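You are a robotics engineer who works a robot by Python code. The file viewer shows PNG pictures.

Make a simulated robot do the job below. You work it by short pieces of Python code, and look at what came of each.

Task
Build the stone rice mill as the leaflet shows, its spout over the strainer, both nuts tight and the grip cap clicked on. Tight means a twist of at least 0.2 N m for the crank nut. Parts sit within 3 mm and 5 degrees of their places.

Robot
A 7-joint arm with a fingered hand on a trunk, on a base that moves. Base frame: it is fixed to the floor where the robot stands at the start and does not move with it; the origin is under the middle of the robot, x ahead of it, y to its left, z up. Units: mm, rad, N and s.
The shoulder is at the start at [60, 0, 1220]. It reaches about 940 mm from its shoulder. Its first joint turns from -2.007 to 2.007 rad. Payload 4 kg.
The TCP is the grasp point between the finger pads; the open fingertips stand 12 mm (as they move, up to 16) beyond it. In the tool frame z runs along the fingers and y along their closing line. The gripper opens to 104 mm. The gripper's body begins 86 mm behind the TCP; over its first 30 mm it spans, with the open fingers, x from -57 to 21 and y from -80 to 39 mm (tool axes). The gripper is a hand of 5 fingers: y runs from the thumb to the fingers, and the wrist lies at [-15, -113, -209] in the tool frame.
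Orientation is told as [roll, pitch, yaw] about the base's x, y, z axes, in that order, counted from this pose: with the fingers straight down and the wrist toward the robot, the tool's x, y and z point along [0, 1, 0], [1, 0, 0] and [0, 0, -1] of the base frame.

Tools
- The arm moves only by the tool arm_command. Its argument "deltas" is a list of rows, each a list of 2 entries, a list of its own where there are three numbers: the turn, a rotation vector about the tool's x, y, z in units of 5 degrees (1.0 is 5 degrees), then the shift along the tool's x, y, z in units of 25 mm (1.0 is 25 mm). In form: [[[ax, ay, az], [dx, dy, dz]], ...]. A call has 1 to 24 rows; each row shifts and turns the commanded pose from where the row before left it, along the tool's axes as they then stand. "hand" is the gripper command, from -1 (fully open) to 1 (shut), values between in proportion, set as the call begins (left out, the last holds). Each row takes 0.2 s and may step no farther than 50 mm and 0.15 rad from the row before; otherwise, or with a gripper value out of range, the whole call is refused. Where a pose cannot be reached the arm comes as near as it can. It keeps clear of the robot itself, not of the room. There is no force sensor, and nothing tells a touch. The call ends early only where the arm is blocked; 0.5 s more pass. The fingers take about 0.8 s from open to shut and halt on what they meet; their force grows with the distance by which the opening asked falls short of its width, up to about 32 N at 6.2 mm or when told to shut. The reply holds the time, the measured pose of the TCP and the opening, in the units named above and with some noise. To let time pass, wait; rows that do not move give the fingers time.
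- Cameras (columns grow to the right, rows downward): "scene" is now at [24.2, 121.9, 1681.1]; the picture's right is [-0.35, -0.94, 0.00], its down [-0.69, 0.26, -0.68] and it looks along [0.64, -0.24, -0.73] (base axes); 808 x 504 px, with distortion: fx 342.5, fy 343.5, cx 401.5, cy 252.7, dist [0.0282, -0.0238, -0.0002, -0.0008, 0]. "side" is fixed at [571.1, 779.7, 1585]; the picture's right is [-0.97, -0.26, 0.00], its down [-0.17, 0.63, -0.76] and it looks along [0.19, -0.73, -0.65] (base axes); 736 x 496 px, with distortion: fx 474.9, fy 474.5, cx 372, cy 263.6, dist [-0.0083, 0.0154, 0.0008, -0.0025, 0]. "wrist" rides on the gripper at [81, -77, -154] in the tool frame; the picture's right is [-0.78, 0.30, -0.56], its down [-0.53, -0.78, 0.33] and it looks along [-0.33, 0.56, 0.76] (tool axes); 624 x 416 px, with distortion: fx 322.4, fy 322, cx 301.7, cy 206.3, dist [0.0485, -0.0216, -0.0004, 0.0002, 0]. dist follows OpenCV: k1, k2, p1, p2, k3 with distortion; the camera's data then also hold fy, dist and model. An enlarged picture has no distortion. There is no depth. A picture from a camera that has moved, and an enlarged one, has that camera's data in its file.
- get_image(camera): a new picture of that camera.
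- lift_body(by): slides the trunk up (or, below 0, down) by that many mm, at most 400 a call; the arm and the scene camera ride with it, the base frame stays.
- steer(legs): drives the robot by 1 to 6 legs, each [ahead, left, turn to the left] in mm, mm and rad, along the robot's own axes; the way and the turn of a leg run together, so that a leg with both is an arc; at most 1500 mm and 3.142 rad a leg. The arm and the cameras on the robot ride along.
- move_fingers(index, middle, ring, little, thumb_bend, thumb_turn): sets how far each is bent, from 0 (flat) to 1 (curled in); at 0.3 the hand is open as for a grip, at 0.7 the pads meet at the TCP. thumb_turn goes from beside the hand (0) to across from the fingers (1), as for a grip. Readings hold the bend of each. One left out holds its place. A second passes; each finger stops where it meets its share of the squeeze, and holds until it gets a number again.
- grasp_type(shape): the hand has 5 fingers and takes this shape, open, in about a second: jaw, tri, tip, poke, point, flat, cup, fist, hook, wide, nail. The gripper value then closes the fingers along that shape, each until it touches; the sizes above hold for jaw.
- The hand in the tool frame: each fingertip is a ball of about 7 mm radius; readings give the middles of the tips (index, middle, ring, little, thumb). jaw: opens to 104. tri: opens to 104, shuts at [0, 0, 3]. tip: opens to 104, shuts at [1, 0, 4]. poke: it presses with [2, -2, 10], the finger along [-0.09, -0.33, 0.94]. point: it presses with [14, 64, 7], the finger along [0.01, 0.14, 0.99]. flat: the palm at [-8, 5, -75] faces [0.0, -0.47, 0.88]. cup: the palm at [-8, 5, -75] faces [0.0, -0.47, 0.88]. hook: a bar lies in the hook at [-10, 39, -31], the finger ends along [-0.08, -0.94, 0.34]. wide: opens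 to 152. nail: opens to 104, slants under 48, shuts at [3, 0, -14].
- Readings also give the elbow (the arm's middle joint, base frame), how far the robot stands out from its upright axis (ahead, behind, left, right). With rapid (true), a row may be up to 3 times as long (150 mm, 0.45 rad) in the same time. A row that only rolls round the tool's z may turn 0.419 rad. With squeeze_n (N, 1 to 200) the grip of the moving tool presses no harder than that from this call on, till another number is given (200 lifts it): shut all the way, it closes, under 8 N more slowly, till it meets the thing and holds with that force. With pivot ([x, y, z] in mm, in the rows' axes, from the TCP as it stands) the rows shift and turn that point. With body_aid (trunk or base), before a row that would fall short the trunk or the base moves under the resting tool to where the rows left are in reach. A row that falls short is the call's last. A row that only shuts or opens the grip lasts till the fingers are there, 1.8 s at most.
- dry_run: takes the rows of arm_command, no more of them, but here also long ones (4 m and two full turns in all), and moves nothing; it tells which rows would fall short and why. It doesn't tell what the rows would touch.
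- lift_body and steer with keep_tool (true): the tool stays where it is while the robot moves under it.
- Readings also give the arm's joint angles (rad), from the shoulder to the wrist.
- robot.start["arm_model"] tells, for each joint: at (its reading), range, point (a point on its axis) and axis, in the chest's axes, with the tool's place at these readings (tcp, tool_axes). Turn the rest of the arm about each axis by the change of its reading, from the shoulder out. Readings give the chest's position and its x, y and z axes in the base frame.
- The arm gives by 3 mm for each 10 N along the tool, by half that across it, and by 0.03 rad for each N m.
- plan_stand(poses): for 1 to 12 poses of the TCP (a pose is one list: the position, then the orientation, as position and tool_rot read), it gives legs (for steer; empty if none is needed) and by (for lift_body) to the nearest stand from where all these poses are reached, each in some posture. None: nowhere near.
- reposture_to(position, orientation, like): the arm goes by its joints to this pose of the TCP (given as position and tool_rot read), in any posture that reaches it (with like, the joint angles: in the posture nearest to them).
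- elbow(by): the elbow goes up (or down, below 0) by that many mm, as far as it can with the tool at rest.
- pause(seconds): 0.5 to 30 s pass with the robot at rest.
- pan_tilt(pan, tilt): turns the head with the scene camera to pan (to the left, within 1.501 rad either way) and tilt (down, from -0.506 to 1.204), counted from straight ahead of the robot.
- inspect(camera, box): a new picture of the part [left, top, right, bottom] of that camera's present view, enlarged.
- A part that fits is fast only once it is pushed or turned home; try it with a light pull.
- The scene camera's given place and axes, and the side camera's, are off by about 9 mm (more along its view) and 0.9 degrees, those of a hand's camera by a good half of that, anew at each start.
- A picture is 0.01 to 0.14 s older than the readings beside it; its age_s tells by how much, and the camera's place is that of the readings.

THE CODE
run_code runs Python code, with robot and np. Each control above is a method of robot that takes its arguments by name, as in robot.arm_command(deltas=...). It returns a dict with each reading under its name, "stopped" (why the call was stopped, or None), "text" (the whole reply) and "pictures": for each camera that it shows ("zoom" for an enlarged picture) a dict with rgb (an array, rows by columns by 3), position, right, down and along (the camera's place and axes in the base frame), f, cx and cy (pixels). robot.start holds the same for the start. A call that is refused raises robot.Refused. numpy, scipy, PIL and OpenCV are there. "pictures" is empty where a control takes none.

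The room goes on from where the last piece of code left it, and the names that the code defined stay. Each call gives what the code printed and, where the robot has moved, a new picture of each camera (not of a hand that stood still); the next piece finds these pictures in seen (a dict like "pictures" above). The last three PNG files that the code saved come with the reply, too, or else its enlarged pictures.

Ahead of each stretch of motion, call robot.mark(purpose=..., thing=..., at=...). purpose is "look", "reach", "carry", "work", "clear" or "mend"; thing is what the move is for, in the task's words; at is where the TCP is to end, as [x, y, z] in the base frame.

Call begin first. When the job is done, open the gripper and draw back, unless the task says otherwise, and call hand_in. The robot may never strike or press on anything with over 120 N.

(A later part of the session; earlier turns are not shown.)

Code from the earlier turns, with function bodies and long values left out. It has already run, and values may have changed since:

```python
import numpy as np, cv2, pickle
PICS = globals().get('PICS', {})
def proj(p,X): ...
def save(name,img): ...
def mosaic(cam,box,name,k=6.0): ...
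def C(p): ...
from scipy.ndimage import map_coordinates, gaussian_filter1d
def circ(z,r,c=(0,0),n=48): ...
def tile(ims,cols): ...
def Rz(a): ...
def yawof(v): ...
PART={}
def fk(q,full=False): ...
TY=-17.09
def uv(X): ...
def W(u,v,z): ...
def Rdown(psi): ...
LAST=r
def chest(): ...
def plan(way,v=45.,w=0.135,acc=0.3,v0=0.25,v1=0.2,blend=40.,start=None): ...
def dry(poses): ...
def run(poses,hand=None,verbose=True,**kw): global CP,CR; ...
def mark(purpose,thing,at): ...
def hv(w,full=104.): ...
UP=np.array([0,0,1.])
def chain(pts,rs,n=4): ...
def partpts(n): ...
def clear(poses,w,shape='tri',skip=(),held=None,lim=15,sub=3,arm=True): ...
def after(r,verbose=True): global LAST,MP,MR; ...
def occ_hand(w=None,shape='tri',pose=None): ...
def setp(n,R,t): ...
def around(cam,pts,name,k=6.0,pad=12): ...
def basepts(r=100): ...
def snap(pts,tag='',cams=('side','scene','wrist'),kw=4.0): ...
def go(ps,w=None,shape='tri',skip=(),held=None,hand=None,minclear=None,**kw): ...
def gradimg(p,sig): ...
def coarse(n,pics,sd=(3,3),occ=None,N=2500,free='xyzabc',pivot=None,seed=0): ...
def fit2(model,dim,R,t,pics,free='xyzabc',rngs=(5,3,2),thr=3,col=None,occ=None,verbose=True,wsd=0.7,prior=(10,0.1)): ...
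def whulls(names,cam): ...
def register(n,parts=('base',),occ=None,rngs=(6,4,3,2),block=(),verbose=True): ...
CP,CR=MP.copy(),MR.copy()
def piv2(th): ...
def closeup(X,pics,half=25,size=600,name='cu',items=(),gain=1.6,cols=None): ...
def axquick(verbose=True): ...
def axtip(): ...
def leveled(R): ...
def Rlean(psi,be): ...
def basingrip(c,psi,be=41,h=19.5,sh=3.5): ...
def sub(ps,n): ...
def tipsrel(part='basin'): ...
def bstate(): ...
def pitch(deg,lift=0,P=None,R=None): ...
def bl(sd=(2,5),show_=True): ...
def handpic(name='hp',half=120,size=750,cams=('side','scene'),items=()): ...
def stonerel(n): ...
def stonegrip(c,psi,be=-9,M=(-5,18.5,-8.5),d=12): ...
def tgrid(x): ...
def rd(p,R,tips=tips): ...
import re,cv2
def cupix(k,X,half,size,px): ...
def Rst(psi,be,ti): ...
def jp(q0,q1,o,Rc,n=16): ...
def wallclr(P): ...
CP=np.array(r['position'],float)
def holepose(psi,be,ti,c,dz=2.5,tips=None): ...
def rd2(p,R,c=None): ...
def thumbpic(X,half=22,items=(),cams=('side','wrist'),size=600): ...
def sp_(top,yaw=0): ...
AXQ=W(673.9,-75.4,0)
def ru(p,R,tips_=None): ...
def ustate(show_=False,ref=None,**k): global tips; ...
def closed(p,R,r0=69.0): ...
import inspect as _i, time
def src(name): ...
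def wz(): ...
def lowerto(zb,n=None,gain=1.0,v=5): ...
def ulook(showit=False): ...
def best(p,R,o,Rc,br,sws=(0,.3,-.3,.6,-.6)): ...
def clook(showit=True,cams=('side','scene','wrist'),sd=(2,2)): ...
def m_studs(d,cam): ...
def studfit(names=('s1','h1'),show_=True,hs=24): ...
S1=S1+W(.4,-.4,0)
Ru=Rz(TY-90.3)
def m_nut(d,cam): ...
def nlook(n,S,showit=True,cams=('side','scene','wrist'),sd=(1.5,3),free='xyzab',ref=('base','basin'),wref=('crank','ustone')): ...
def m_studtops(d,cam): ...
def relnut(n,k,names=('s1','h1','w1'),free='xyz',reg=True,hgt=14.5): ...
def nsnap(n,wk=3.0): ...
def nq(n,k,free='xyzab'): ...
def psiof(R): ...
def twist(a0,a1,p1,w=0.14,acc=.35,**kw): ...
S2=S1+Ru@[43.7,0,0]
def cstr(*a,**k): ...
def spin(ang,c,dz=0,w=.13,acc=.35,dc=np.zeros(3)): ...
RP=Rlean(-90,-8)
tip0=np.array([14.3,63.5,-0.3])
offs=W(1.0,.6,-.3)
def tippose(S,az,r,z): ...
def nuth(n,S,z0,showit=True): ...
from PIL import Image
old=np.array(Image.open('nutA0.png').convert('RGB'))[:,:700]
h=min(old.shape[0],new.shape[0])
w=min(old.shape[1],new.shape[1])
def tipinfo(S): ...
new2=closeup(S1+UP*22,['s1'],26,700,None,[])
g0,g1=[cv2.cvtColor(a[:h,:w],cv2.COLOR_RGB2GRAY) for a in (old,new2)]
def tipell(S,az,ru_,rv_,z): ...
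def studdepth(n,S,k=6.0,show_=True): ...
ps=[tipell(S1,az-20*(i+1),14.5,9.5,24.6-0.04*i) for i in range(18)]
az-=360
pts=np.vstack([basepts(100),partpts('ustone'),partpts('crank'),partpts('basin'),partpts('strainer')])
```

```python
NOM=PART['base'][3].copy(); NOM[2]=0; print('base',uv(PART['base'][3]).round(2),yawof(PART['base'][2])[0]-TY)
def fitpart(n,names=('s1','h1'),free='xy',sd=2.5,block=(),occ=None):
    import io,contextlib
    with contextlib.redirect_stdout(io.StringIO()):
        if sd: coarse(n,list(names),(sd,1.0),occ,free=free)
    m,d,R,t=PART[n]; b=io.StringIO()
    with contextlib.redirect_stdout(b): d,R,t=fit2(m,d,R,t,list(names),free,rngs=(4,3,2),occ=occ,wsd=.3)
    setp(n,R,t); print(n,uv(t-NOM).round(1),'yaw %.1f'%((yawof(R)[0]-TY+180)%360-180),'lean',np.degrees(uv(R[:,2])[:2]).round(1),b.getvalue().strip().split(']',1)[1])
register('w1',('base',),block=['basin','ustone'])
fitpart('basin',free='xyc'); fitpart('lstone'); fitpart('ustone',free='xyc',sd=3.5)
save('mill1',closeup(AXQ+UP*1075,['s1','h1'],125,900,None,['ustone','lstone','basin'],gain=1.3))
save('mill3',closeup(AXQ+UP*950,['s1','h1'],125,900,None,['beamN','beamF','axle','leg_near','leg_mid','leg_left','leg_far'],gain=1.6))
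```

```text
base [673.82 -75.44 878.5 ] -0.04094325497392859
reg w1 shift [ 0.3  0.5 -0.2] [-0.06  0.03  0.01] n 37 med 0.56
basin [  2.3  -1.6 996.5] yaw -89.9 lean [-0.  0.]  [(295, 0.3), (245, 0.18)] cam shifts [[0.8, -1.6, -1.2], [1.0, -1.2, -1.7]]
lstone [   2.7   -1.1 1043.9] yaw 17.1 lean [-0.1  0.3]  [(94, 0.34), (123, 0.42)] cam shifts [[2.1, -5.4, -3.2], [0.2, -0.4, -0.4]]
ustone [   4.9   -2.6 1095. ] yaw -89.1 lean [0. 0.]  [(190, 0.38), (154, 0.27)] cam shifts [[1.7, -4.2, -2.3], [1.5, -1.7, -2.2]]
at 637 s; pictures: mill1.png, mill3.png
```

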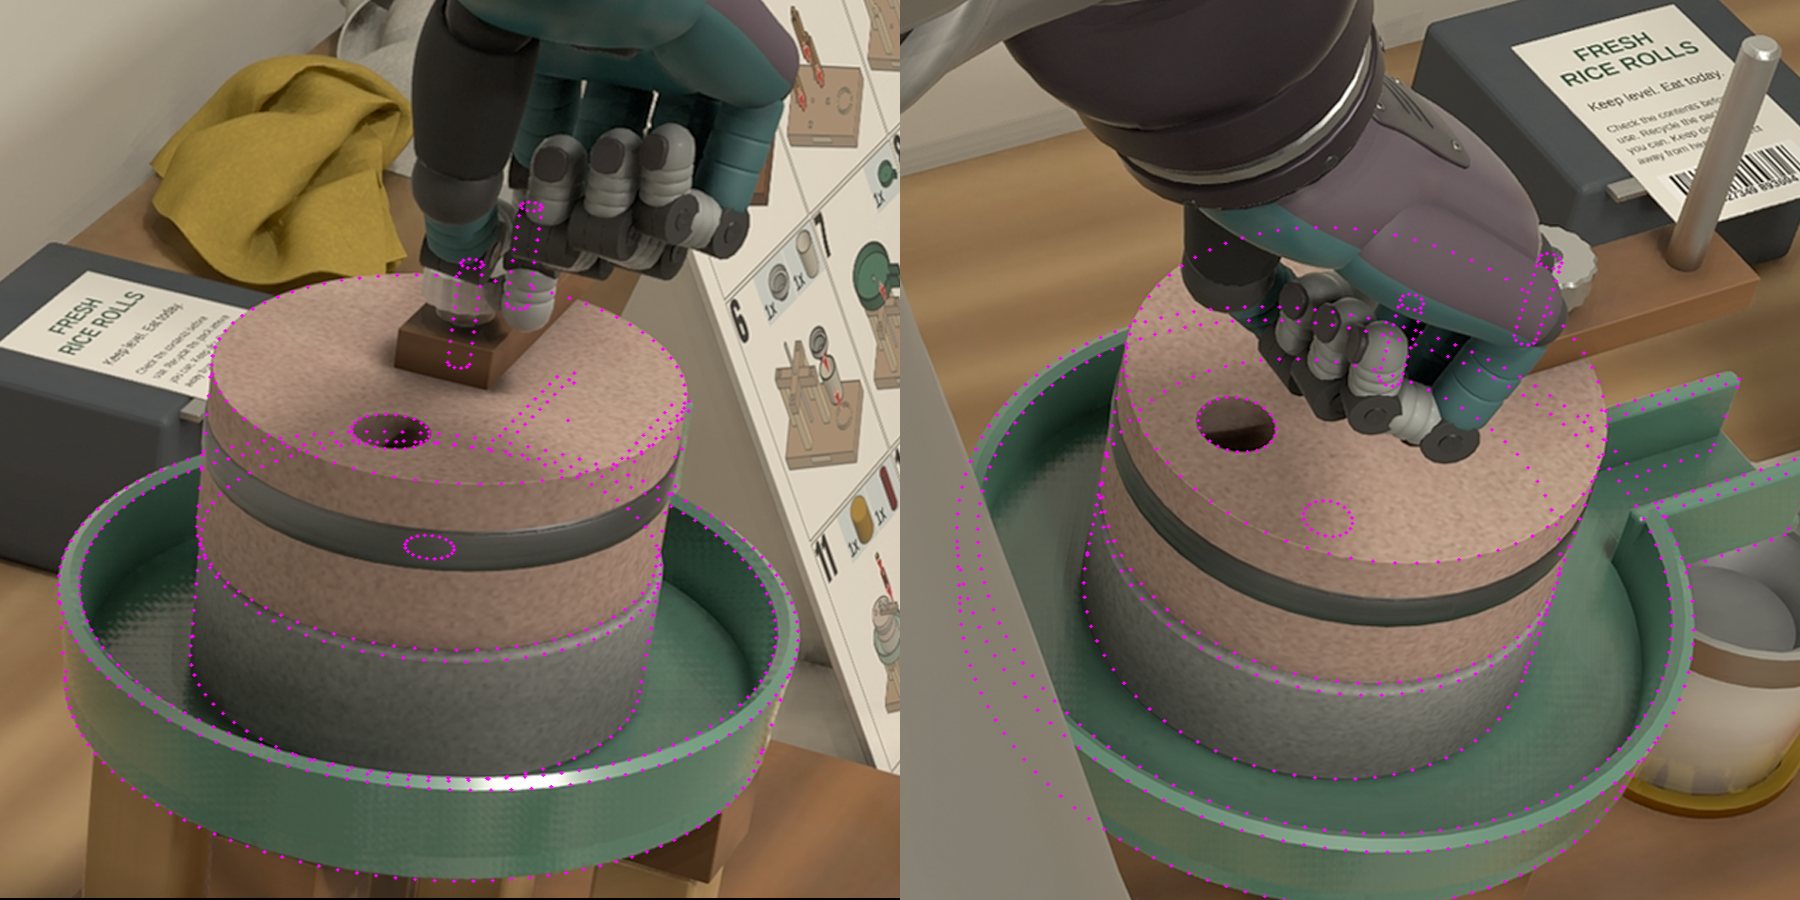

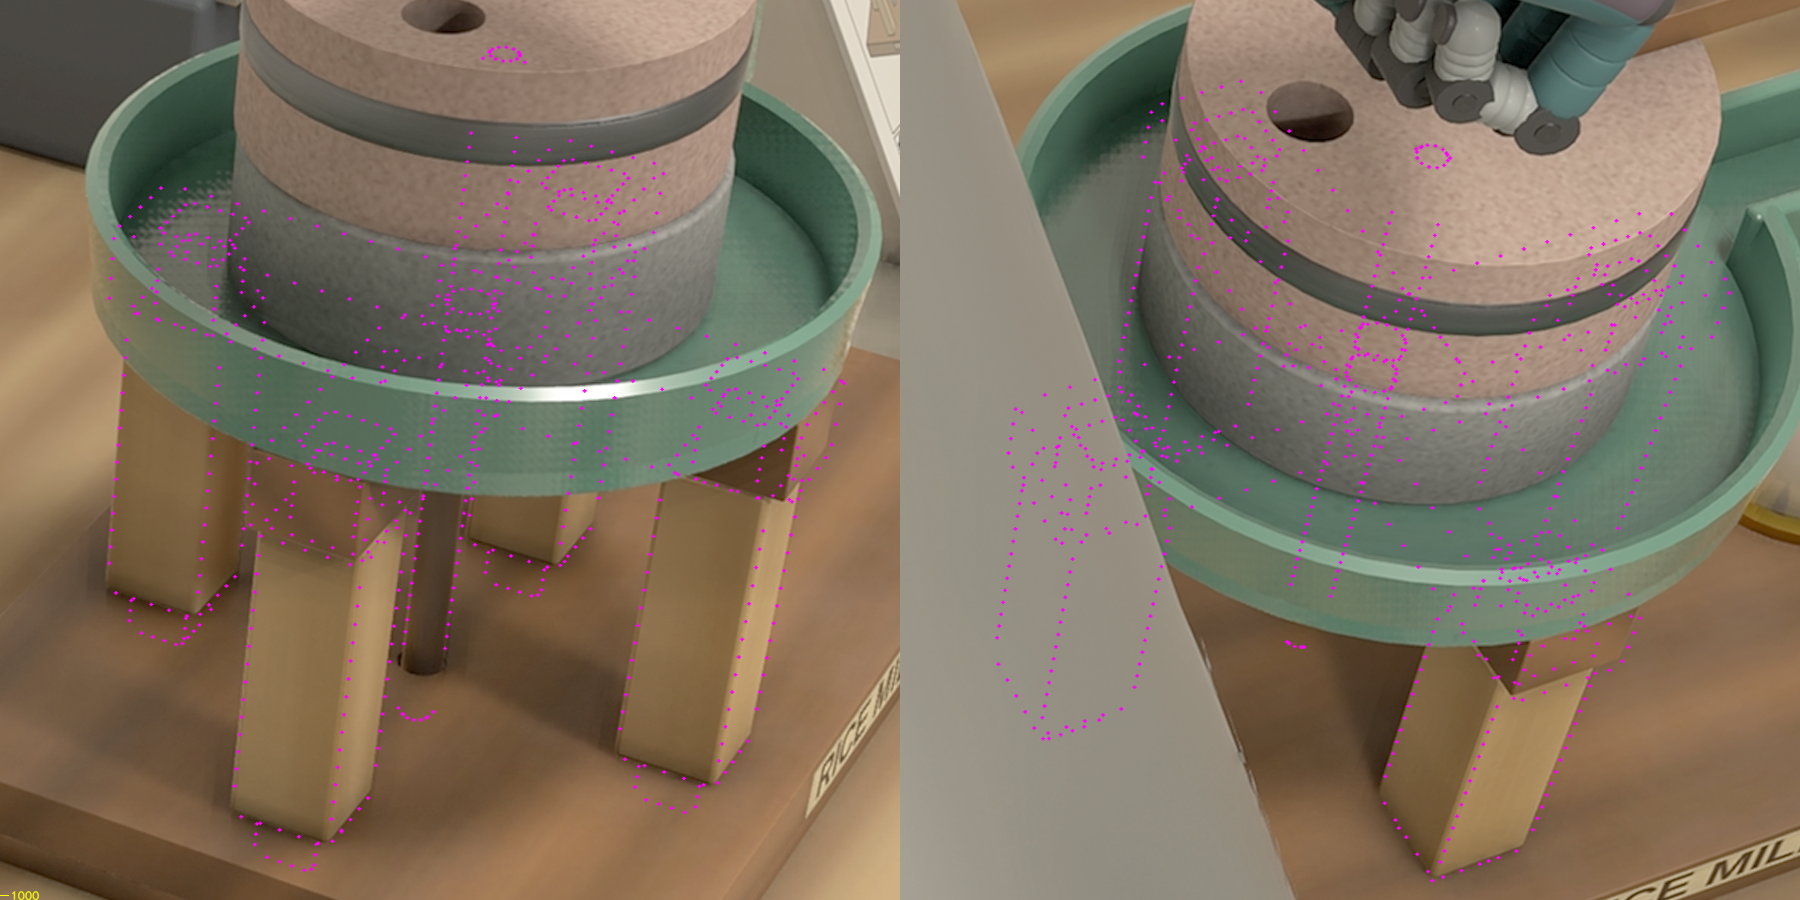

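```python
def restone(R=None,t=None,zA=None,zB=None):
    global Ru,S1,S2
    if R is not None: setp('ustone',R,t)
    Ru,tu=PART['ustone'][2:]; Ru=leveled(Ru); S1=tu+Ru@[8.3,0,0]; S1[2]=1095.0; S2=S1+Ru@[43.7,0,0]
    setp('crank',Ru,S1+UP*11.5)
    setp('nutA',np.eye(3),S1+UP*(PART['nutA'][3][2]-1095 if zA is None else zA)); setp('nutB',np.eye(3),S2+UP*(PART['nutB'][3][2]-1095 if zB is None else zB))
restone(zA=29.6,zB=30.7)
mark('clear','first nut',CP+UP*50)
p1=CP+W(-6,3,50)
pW=S1+UP*62
ps=plan([(CP+W(-3,1.5,6),CR,3),(p1,Rlean(-85,-6),25),(pW+W(0,14,0),Rdown(-20),10),(pW,Rdown(20))],v=30,w=.135,acc=.35,v0=.2,v1=.3); print(len(ps),dry(ps)[:40])
go(ps)
r=after(robot.grasp_type(shape='tip')); print(LAST['fingertips'])
mark('reach','first nut',S1+UP*28)
ps=plan([(S1+UP*52,Rdown(62),5),(S1+UP*45,Rdown(103))],v=30,w=.135,acc=.35,v0=.3,v1=.25); print(len(ps)); clear(ps,40,'tip',lim=12)
go(ps,hand=hv(38,102)); print(LAST['fingertips'])
handpic(half=80,size=750)
```

```text
17 every row is in reach
fingertips at the 
t 642.0 stopped None | tcp [ 678.2  -86.9 1158.8] err [-0.6 -0.5  1.8] [-1.6 -0.3  1.7] rot [-0.39  0.39  0.27] | w 96.0 q [ 0.84  0.47 -0.01  1.59  0.74  0.96 -1.59] cz 1220.1
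t 642.9 stopped None | tcp [ 678.2  -86.9 1158.9] err [-0.6 -0.6  1.9] [-1.6 -0.3  1.8] rot [-0.39  0.39  0.25] | w 97.5 q [ 0.84  0.47 -0.01  1.59  0.74  0.96 -1.59] cz 1220.1
[[1.1, 59.2, 2.2], [-8.6, -4.2, -47.4], [-24.9, -8.4, -56.5], [-35.9, -9.8, -63.7], [2.0, -56.5, 2.1]]
13
clear: nutB/thumb 4.5@12, ustone/thumb 10.8@11, nutA/thumb 11.5@12, nutA/index 11.7@12 of 13
t 646.4 stopped None | tcp [ 676.4  -86.4 1141. ] err [-2.4 -0.1  1. ] [-0.6 -0.3  0.1] rot [-0.07  0.11 -0.15] | w 37.2 q [ 0.81  0.88  0.16  0.97  0.27  1.81 -2.46] cz 1219.8
[[0.1, 25.9, 4.7], [-8.4, -3.4, -47.0], [-25.7, -6.5, -54.9], [-35.8, -7.5, -61.2], [-0.1, -27.2, 3.4]]
at 646 s; pictures: scene, wrist, side, hp.png
```

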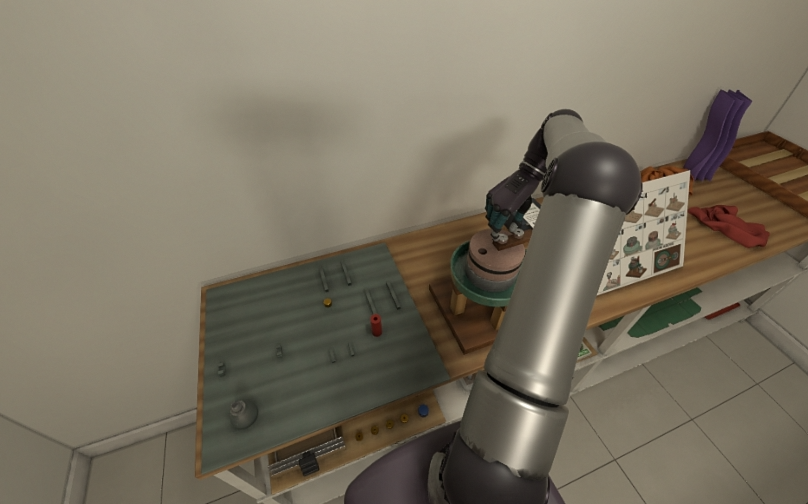

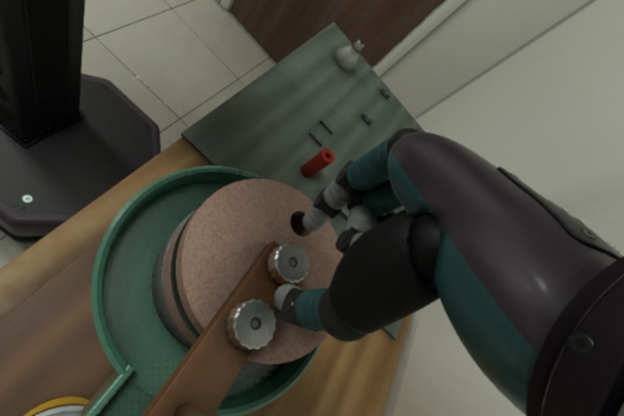

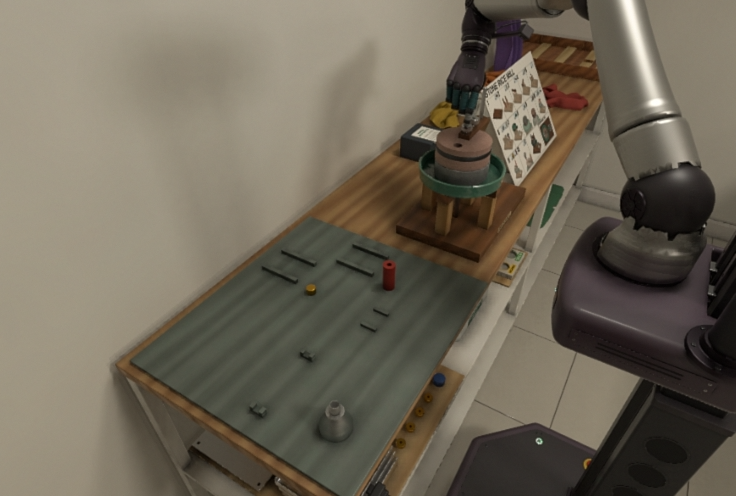

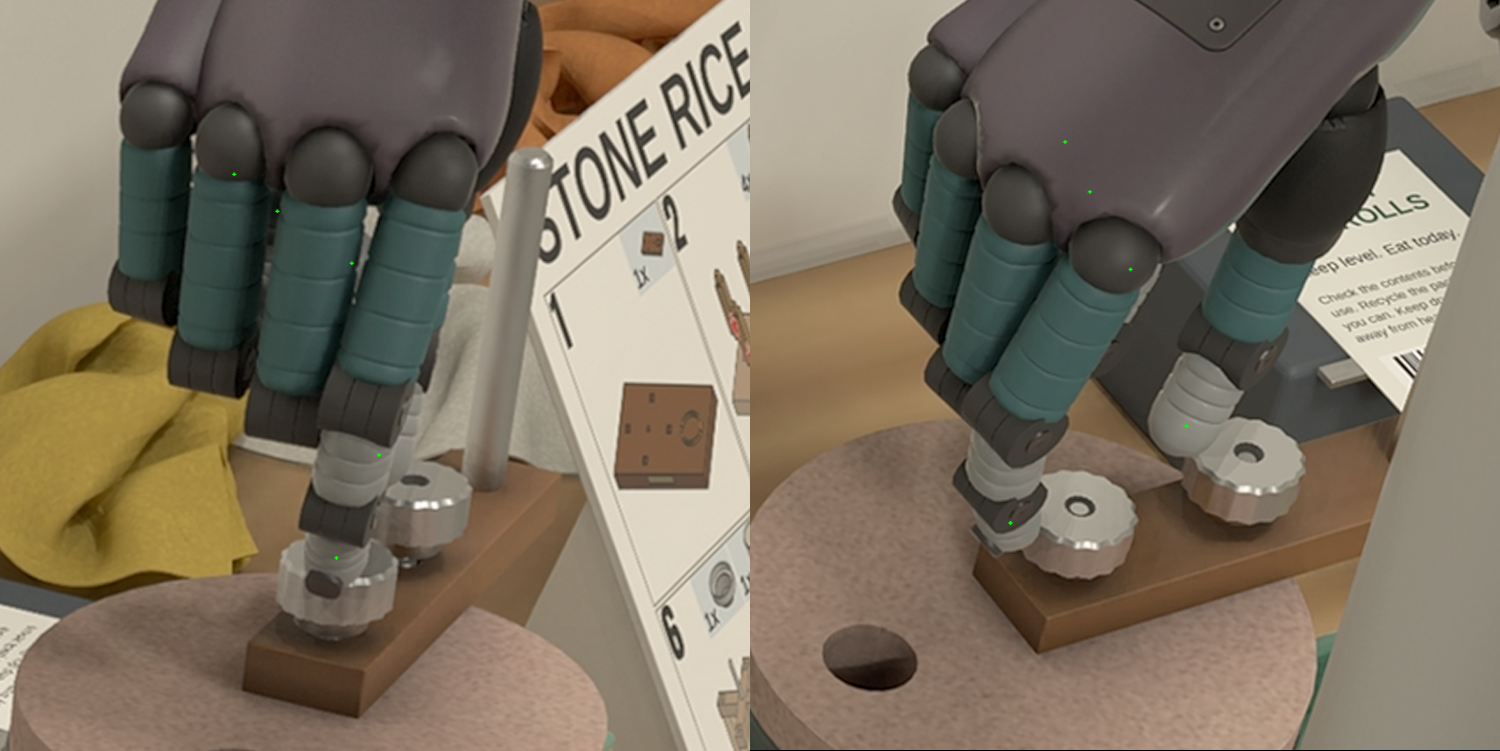

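```python
def nutrel(n,show_=True):
    dz=studdepth(n,None,show_=show_); t=PART[n][3]; rel=MR.T@(t-MP); print('  nut in tool',rel.round(1)); return rel,dz
rel,dz=nutrel('nutA')
d=MR@(rel-np.array([0,-1.2,-0.7])); pg=CP+d; print(uv(pg).round(1),uv(S1).round(1))
run([(pg+UP*12,CR),(pg+UP*10,CR)],hand=hv(31,102)); print(LAST['fingertips'])
rel,dz=nutrel('nutA',False)
```

```text
stud tip over nut top -0.75 (score 0.98)
  nut in tool [-1.6 -0.1 16.3]
[ 680.1  -85.  1122.9] [ 678.8  -86.4 1095. ]
t 647.2 stopped None | tcp [ 677.7  -84.6 1133.5] err [-2.3  0.4  0.5] [-1.1  1.3  0.1] rot [-0.27  0.08 -0.07] | w 32.1 q [ 0.81  0.89  0.16  0.98  0.27  1.79 -2.47] cz 1219.8
[[1.2, 21.9, 4.2], [-8.4, -3.4, -47.0], [-25.7, -6.5, -54.9], [-37.2, -8.7, -60.6], [0.0, -24.2, 2.6]]
  stud tip over nut top -0.75 (score 0.97)
  nut in tool [ 0.5 -1.8  8.9]
at 647 s; pictures: scene, wrist, side, sd65867.png
```

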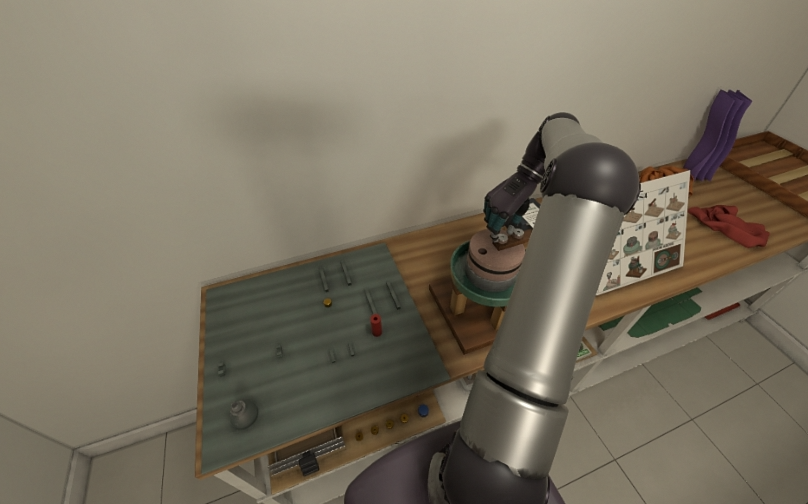

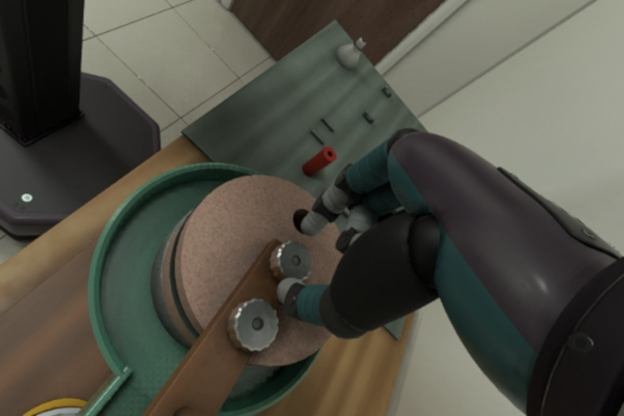

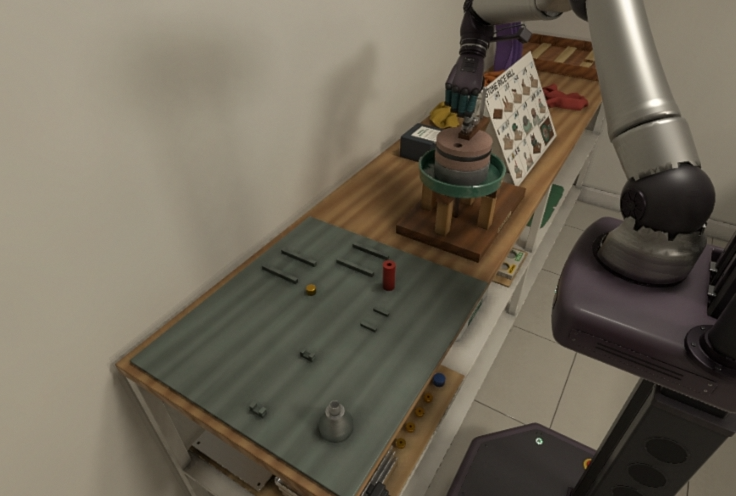

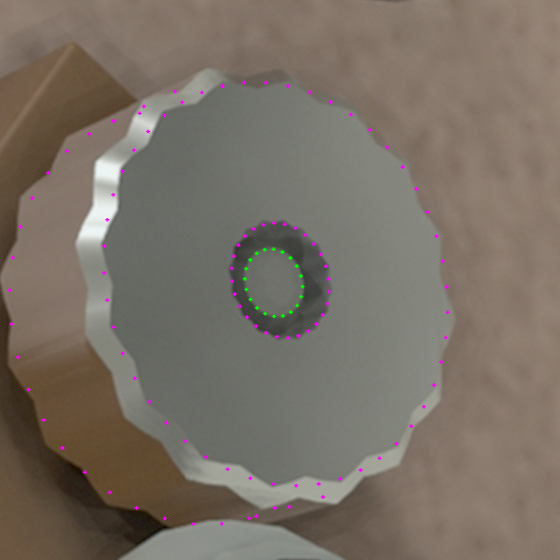

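```python
pg=CP+MR@[0.2,0.8,9.6]
run([(CP+(pg-CP)*s,CR) for s in(.4,.8,1)])
run([(CP,CR)],hand=1.0,squeeze_n=11); print(LAST['fingertips'])
S1N=NOM+W(0,-8.3,1095)
def stroke(a0,a1,pts,w=.14,acc=.35):
    """pts: list of (fraction, position) for the TCP along the stroke"""
    A=np.radians(abs(a1-a0)); x=np.linspace(0,A,400); m=(x[1:]+x[:-1])/2
    sp=np.minimum(1,np.minimum(np.sqrt(.16+2*acc*m/w),np.sqrt(.16+2*acc*(A-m)/w))); T=np.r_[0,np.cumsum(np.diff(x)/w/sp)]
    N=int(np.ceil(T[-1])); s=np.interp(np.linspace(0,T[-1],N+1)[1:],T,x)/A
    F=[0]+[f for f,_ in pts]; P=np.array([CP]+[p for _,p in pts])
    return [(np.array([np.interp(k,F,P[:,j]) for j in range(3)]),Rdown(a0+(a1-a0)*k)) for k in s]
z0=CP[2]-1095; BI=W(1.1,-.5,0)
ps=stroke(103,-187,[(.3,S1N+BI+W(-2,1.2,z0-.25)),(.6,S1N+BI+W(-2,1.2,z0-.5)),(.8,S1N+BI+UP*(z0-.65)),(1,S1N+BI+UP*(z0-.8))],w=.145)
print(len(ps),dry(ps)[:40]); mark('work','first nut',ps[-1][0])
go(ps); print(LAST['fingertips'])
def millcheck(show_=False,parts=('basin','lstone','ustone')):
    pts=np.vstack([basepts(100),partpts('ustone'),partpts('crank'),partpts('basin')]); snap(pts,'1',('side','scene')); oc=occ_hand(shape='tip')
    o,Rc=chest(); J=fk(np.array(LAST['joint angles']),True)[2]@Rc.T+o
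    oc=np.vstack([oc,np.array(chain([J[5],J[3],J[1]],[52,66,70],14))])
    for a in('s1','h1'): register(a,('base',),occ=oc,block=['ustone','basin'],verbose=False)
    for n in parts: fitpart(n,free='xy' if n=='lstone' else 'xyc',sd=2.5,occ=oc)
    restone()
    if show_: save('mill%d'%int(time.time()%100000),closeup(AXQ+UP*1075,['s1','h1'],125,800,None,['ustone','lstone','basin'],gain=1.3))
millcheck(True)
setp('nutA',np.eye(3),S1+UP*28.9); rel,dz=nutrel('nutA')
```

```text
t 648.3 stopped None | tcp [ 676.8  -84.4 1123.5] err [-2.9 -0.1  0.2] [-2.3  1.   1.3] rot [-0.22  0.27 -0.11] | w 32.0 q [ 0.81  0.89  0.16  1.    0.27  1.77 -2.47] cz 1219.8
t 650.0 stopped None | tcp [ 678.2  -85.5 1123.4] err [-1.5 -1.2  0.1] [-2.6 -0.3  0.6] rot [-0.16  0.11 -0.15] | w 19.1 q [ 0.81  0.89  0.16  0.99  0.27  1.77 -2.47] cz 1219.8
[[1.2, 14.0, 4.2], [-7.7, -3.3, -53.6], [-24.7, -7.6, -60.7], [-36.0, -7.4, -67.0], [-0.3, -19.6, 2.2]]
36 every row is in reach
fingertips at the 
t 659.6 stopped None | tcp [ 674.5  -80.4 1127.8] err [-0.5  3.8  5.3] [1.2 6.3 5.2] rot [0.06 0.27 0.38] | w 0.1 q [ 0.01  1.22 -1.32  1.02  0.63  1.96  2.19] cz 1220.5
[[3.7, -3.3, 2.6], [-8.1, -3.5, -47.9], [-24.4, -7.7, -56.6], [-36.1, -8.4, -62.1], [-1.7, -9.2, 4.0]]
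basin [ -2.1  -9.3 996.5] yaw -90.3 lean [-0.  0.]  [(173, 0.44), (182, 0.38)] cam shifts [[-0.2, 0.2, 0.4], [-1.4, 1.4, 2.1]]
lstone [  -0.9  -10.8 1043.9] yaw 17.1 lean [-0.1  0.3]  [(87, 0.52), (123, 0.34)] cam shifts [[3.0, -8.3, -4.7], [-0.9, 0.8, 1.3]]
ustone [   7.3   -0.9 1095. ] yaw -87.0 lean [0. 0.]  [(72, 0.39), (73, 0.4)] cam shifts [[0.5, -1.2, -0.5], [0.7, -0.7, -1.1]]
  stud tip over nut top -1.15 (score 0.37)
  nut in tool [-0.7 -6.1  3.9]
at 671 s; pictures: scene, wrist, side, mill65982.png, sd65996.png
```

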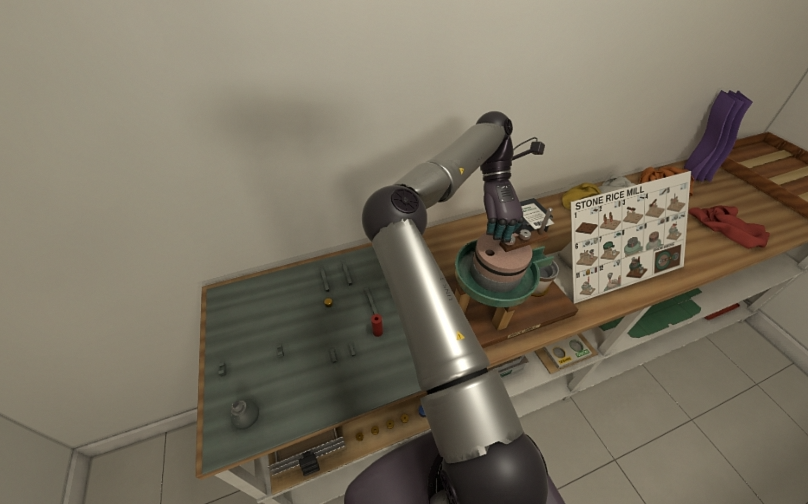

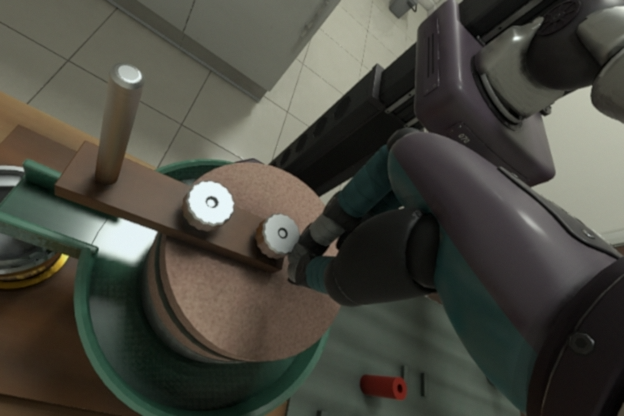

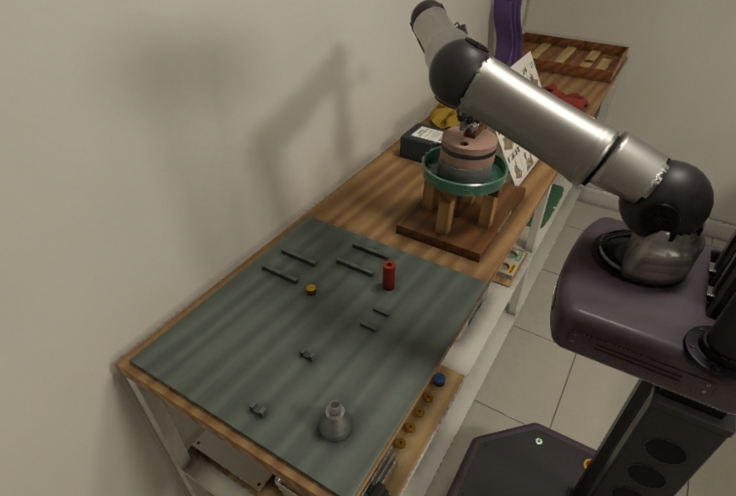

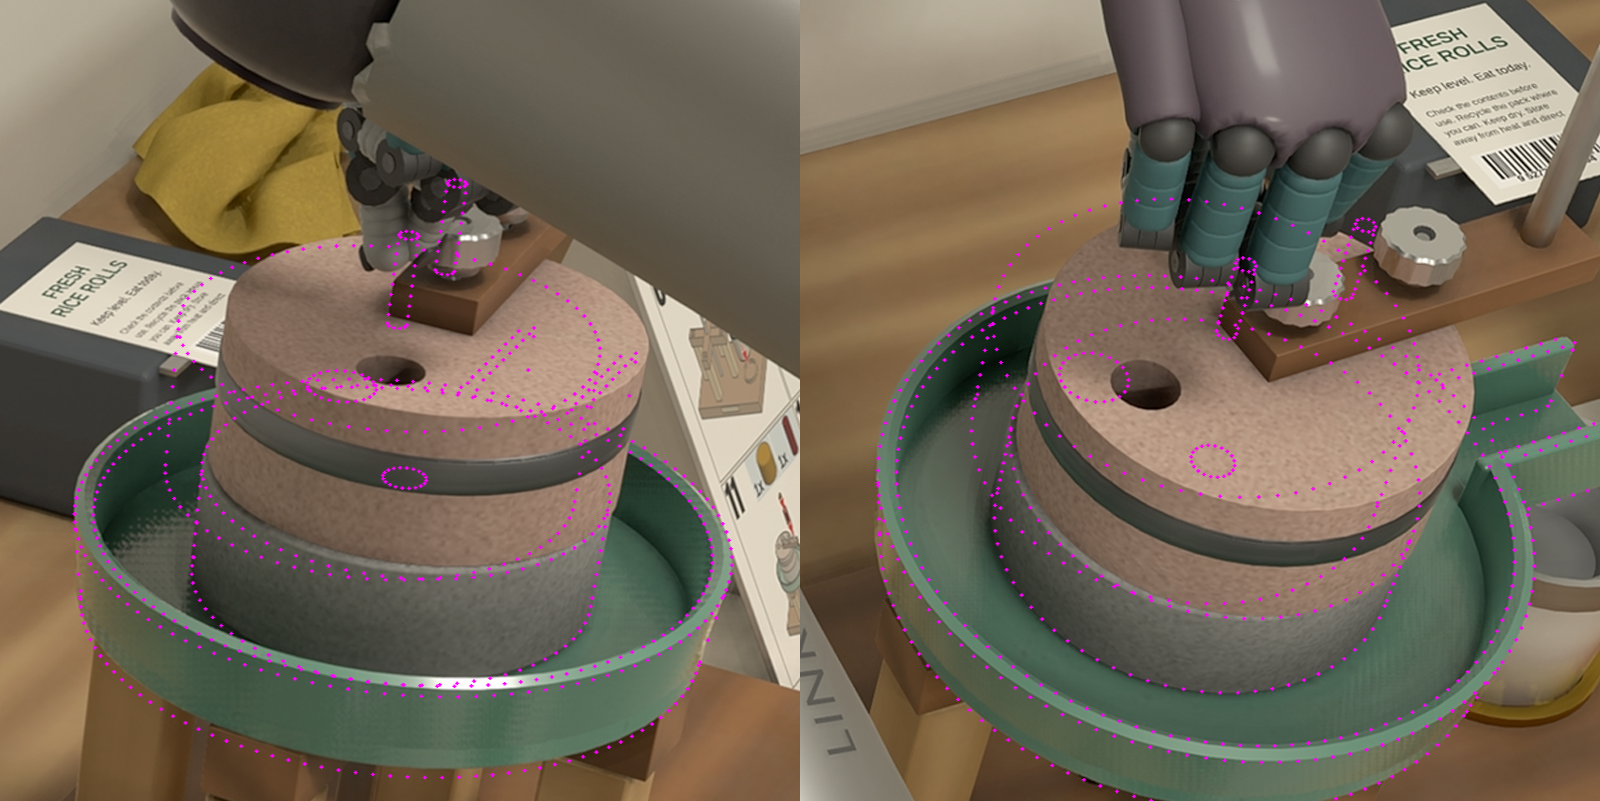

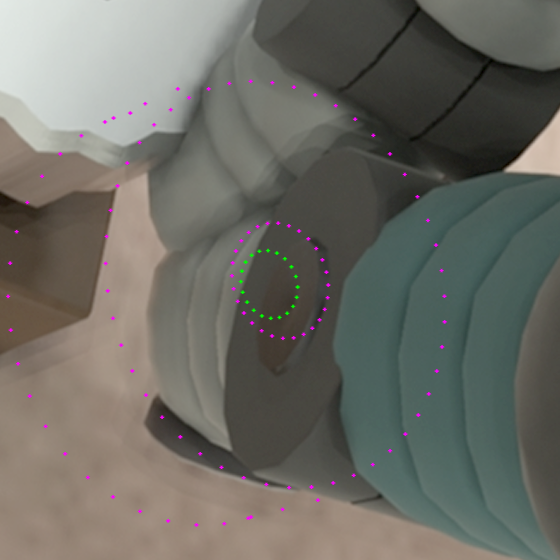

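```python
pts=np.vstack([basepts(100),partpts('ustone'),partpts('crank'),partpts('basin'),partpts('strainer'),partpts('cup')]); snap(pts,'1',('side','scene'))
save('tilt1',closeup(AXQ+UP*985+W(0,-30,0),['s1','h1'],200,950,None,['base','leg_near','leg_mid','leg_left','leg_far','cup'],gain=1.4))
print(uv(CP).round(1),uv(MP).round(1))
```

```text
[ 674.9  -84.2 1122.5] [ 674.5  -80.4 1127.8]
at 680 s; pictures: tilt1.png
```

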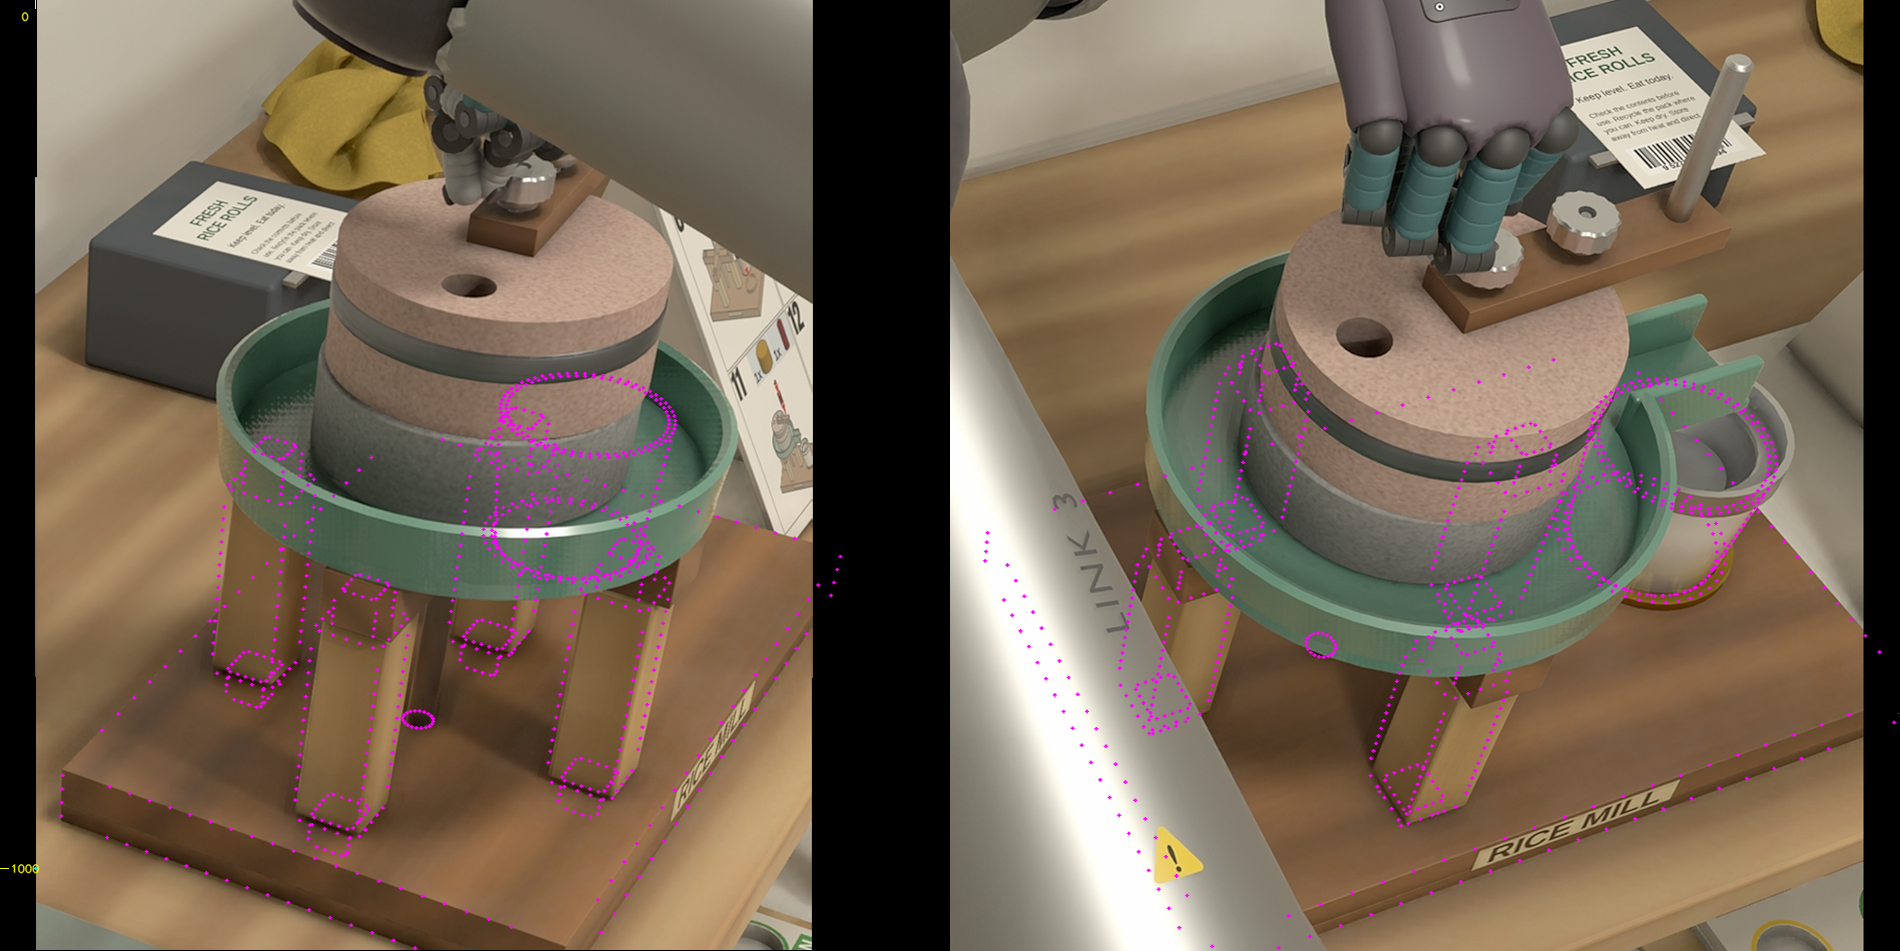

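```python
mark('mend','mill frame',CP+W(5,22,35))
p0=CP.copy()
ps=[(p0+W(4,20,10)*s,CR) for s in np.linspace(0,1,13)[1:]]+[(p0+W(4,21,10+z),CR) for z in(4,10,18,26,30)]
print(dry(ps)[:60]); go(ps)
run([(CP,CR)],hand=hv(40,102)); print(LAST['fingertips'])
pts=np.vstack([basepts(100),partpts('ustone'),partpts('crank'),partpts('basin'),partpts('strainer'),partpts('cup')]); snap(pts,'1',('side','scene'))
save('tilt2',closeup(AXQ+UP*985+W(0,-30,0),['s1','h1'],200,950,None,['base','leg_near','leg_mid','leg_left','leg_far','cup'],gain=1.4))
```

```text
every row is in reach
fingertips at the last pose, as now be
t 685.2 stopped None | tcp [ 677.   -63.6 1163.2] err [-2.  -0.4  0.7] [-0.6  0.8  0.3] rot [0.05 0.41 0.17] | w 0.1 q [-0.    1.1  -1.21  1.    0.49  2.    2.26] cz 1219.7
t 687.1 stopped None | tcp [ 676.9  -63.6 1163.1] err [-2.  -0.4  0.6] [-0.7  0.8  0.5] rot [0.04 0.41 0.17] | w 39.7 q [-0.    1.1  -1.21  1.    0.49  2.    2.26] cz 1219.7
[[0.2, 27.1, 4.0], [-8.7, -5.0, -47.4], [-25.1, -6.7, -54.2], [-36.1, -8.4, -62.1], [-0.7, -28.9, 3.4]]
at 687 s; pictures: scene, wrist, side, tilt2.png
```

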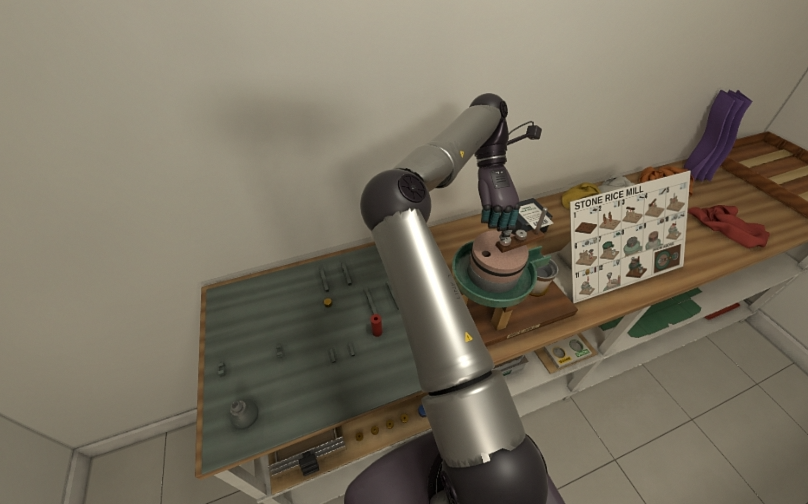

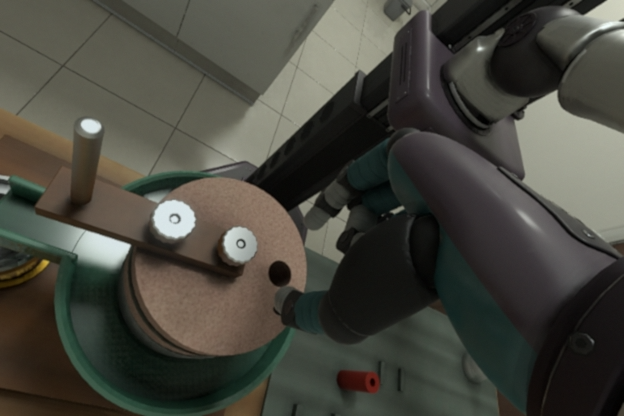

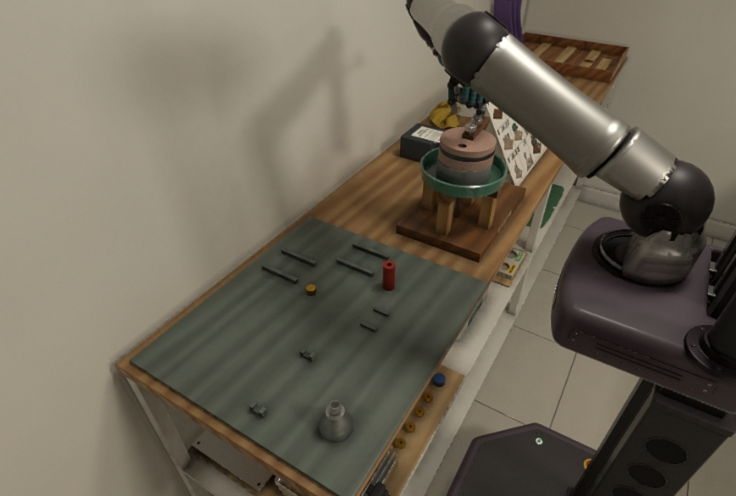

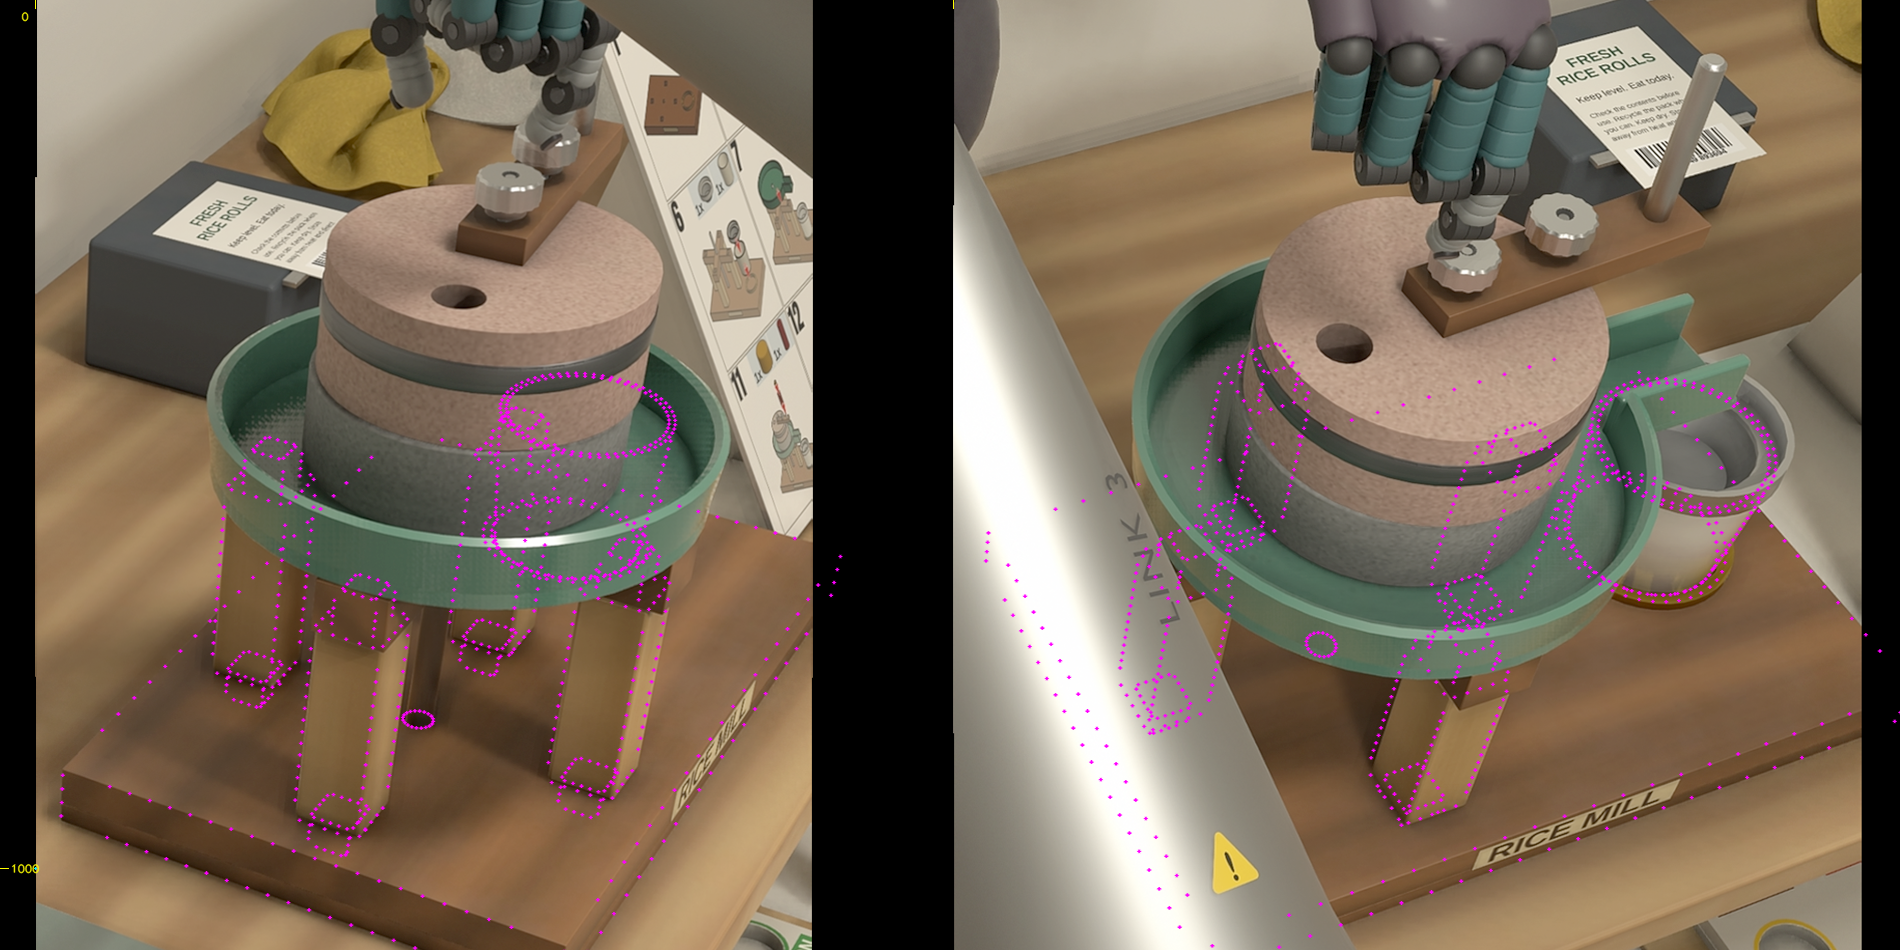

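```python
setp('basin',Rz(TY-90),NOM+W(0,-3,996.5)); setp('lstone',np.eye(3),NOM+W(-1,-4,1043.9)); setp('ustone',Rz(TY-90),NOM+W(-3,-7,1095))
millcheck(True)
oc=occ_hand(shape='tip')
for n in('strainer','cup'):
    oc2=whulls(['basin','ustone','lstone']+(['strainer'] if n=='cup' else []),C('h1')['position'])
    R0,t0=PART[n][2:]; d,R,t=fit2(PART[n][0],PART[n][1],R0,t0,['h1'],'xy',rngs=(4,3,2),occ=oc2); print(n,uv(t-t0).round(1))
setp('nutA',np.eye(3),S1+UP*29.3); rel,dz=nutrel('nutA'); setp('nutB',np.eye(3),S2+UP*30.7); rel,dzB=nutrel('nutB',False)
```

```text
basin [ -0.8  -3.5 996.5] yaw -89.8 lean [0. 0.]  [(309, 0.33), (192, 0.2)] cam shifts [[0.7, -1.5, -1.1], [1.3, -1.4, -2.1]]
lstone [  -0.5   -4.6 1043.9] yaw 17.1 lean [0. 0.]  [(111, 0.47), (92, 0.33)] cam shifts [[1.7, -4.3, -2.5], [1.0, -1.1, -1.6]]
ustone [  -2.7   -5.5 1095. ] yaw -86.6 lean [0. 0.]  [(163, 0.32), (150, 0.21)] cam shifts [[1.4, -3.4, -1.8], [1.6, -1.8, -2.4]]
fit2 [ 673.9 -245.9  962.7] [(77, 0.23)] cam shifts [[2.2, -2.8, -3.5]]
strainer [ 0.2 -0.2  0. ]
fit2 [ 674.7 -247.7  880.6] [(27, 0.29)] cam shifts [[0.4, -0.5, -0.7]]
cup [ 1.2 -1.3  0. ]
  stud tip over nut top -0.70 (score 0.99)
  nut in tool [27.8  2.9 38.9]
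  stud tip over nut top -1.70 (score 0.99)
  nut in tool [71.  -5.2 37.4]
at 687 s; pictures: mill66144.png, sd66147.png
```

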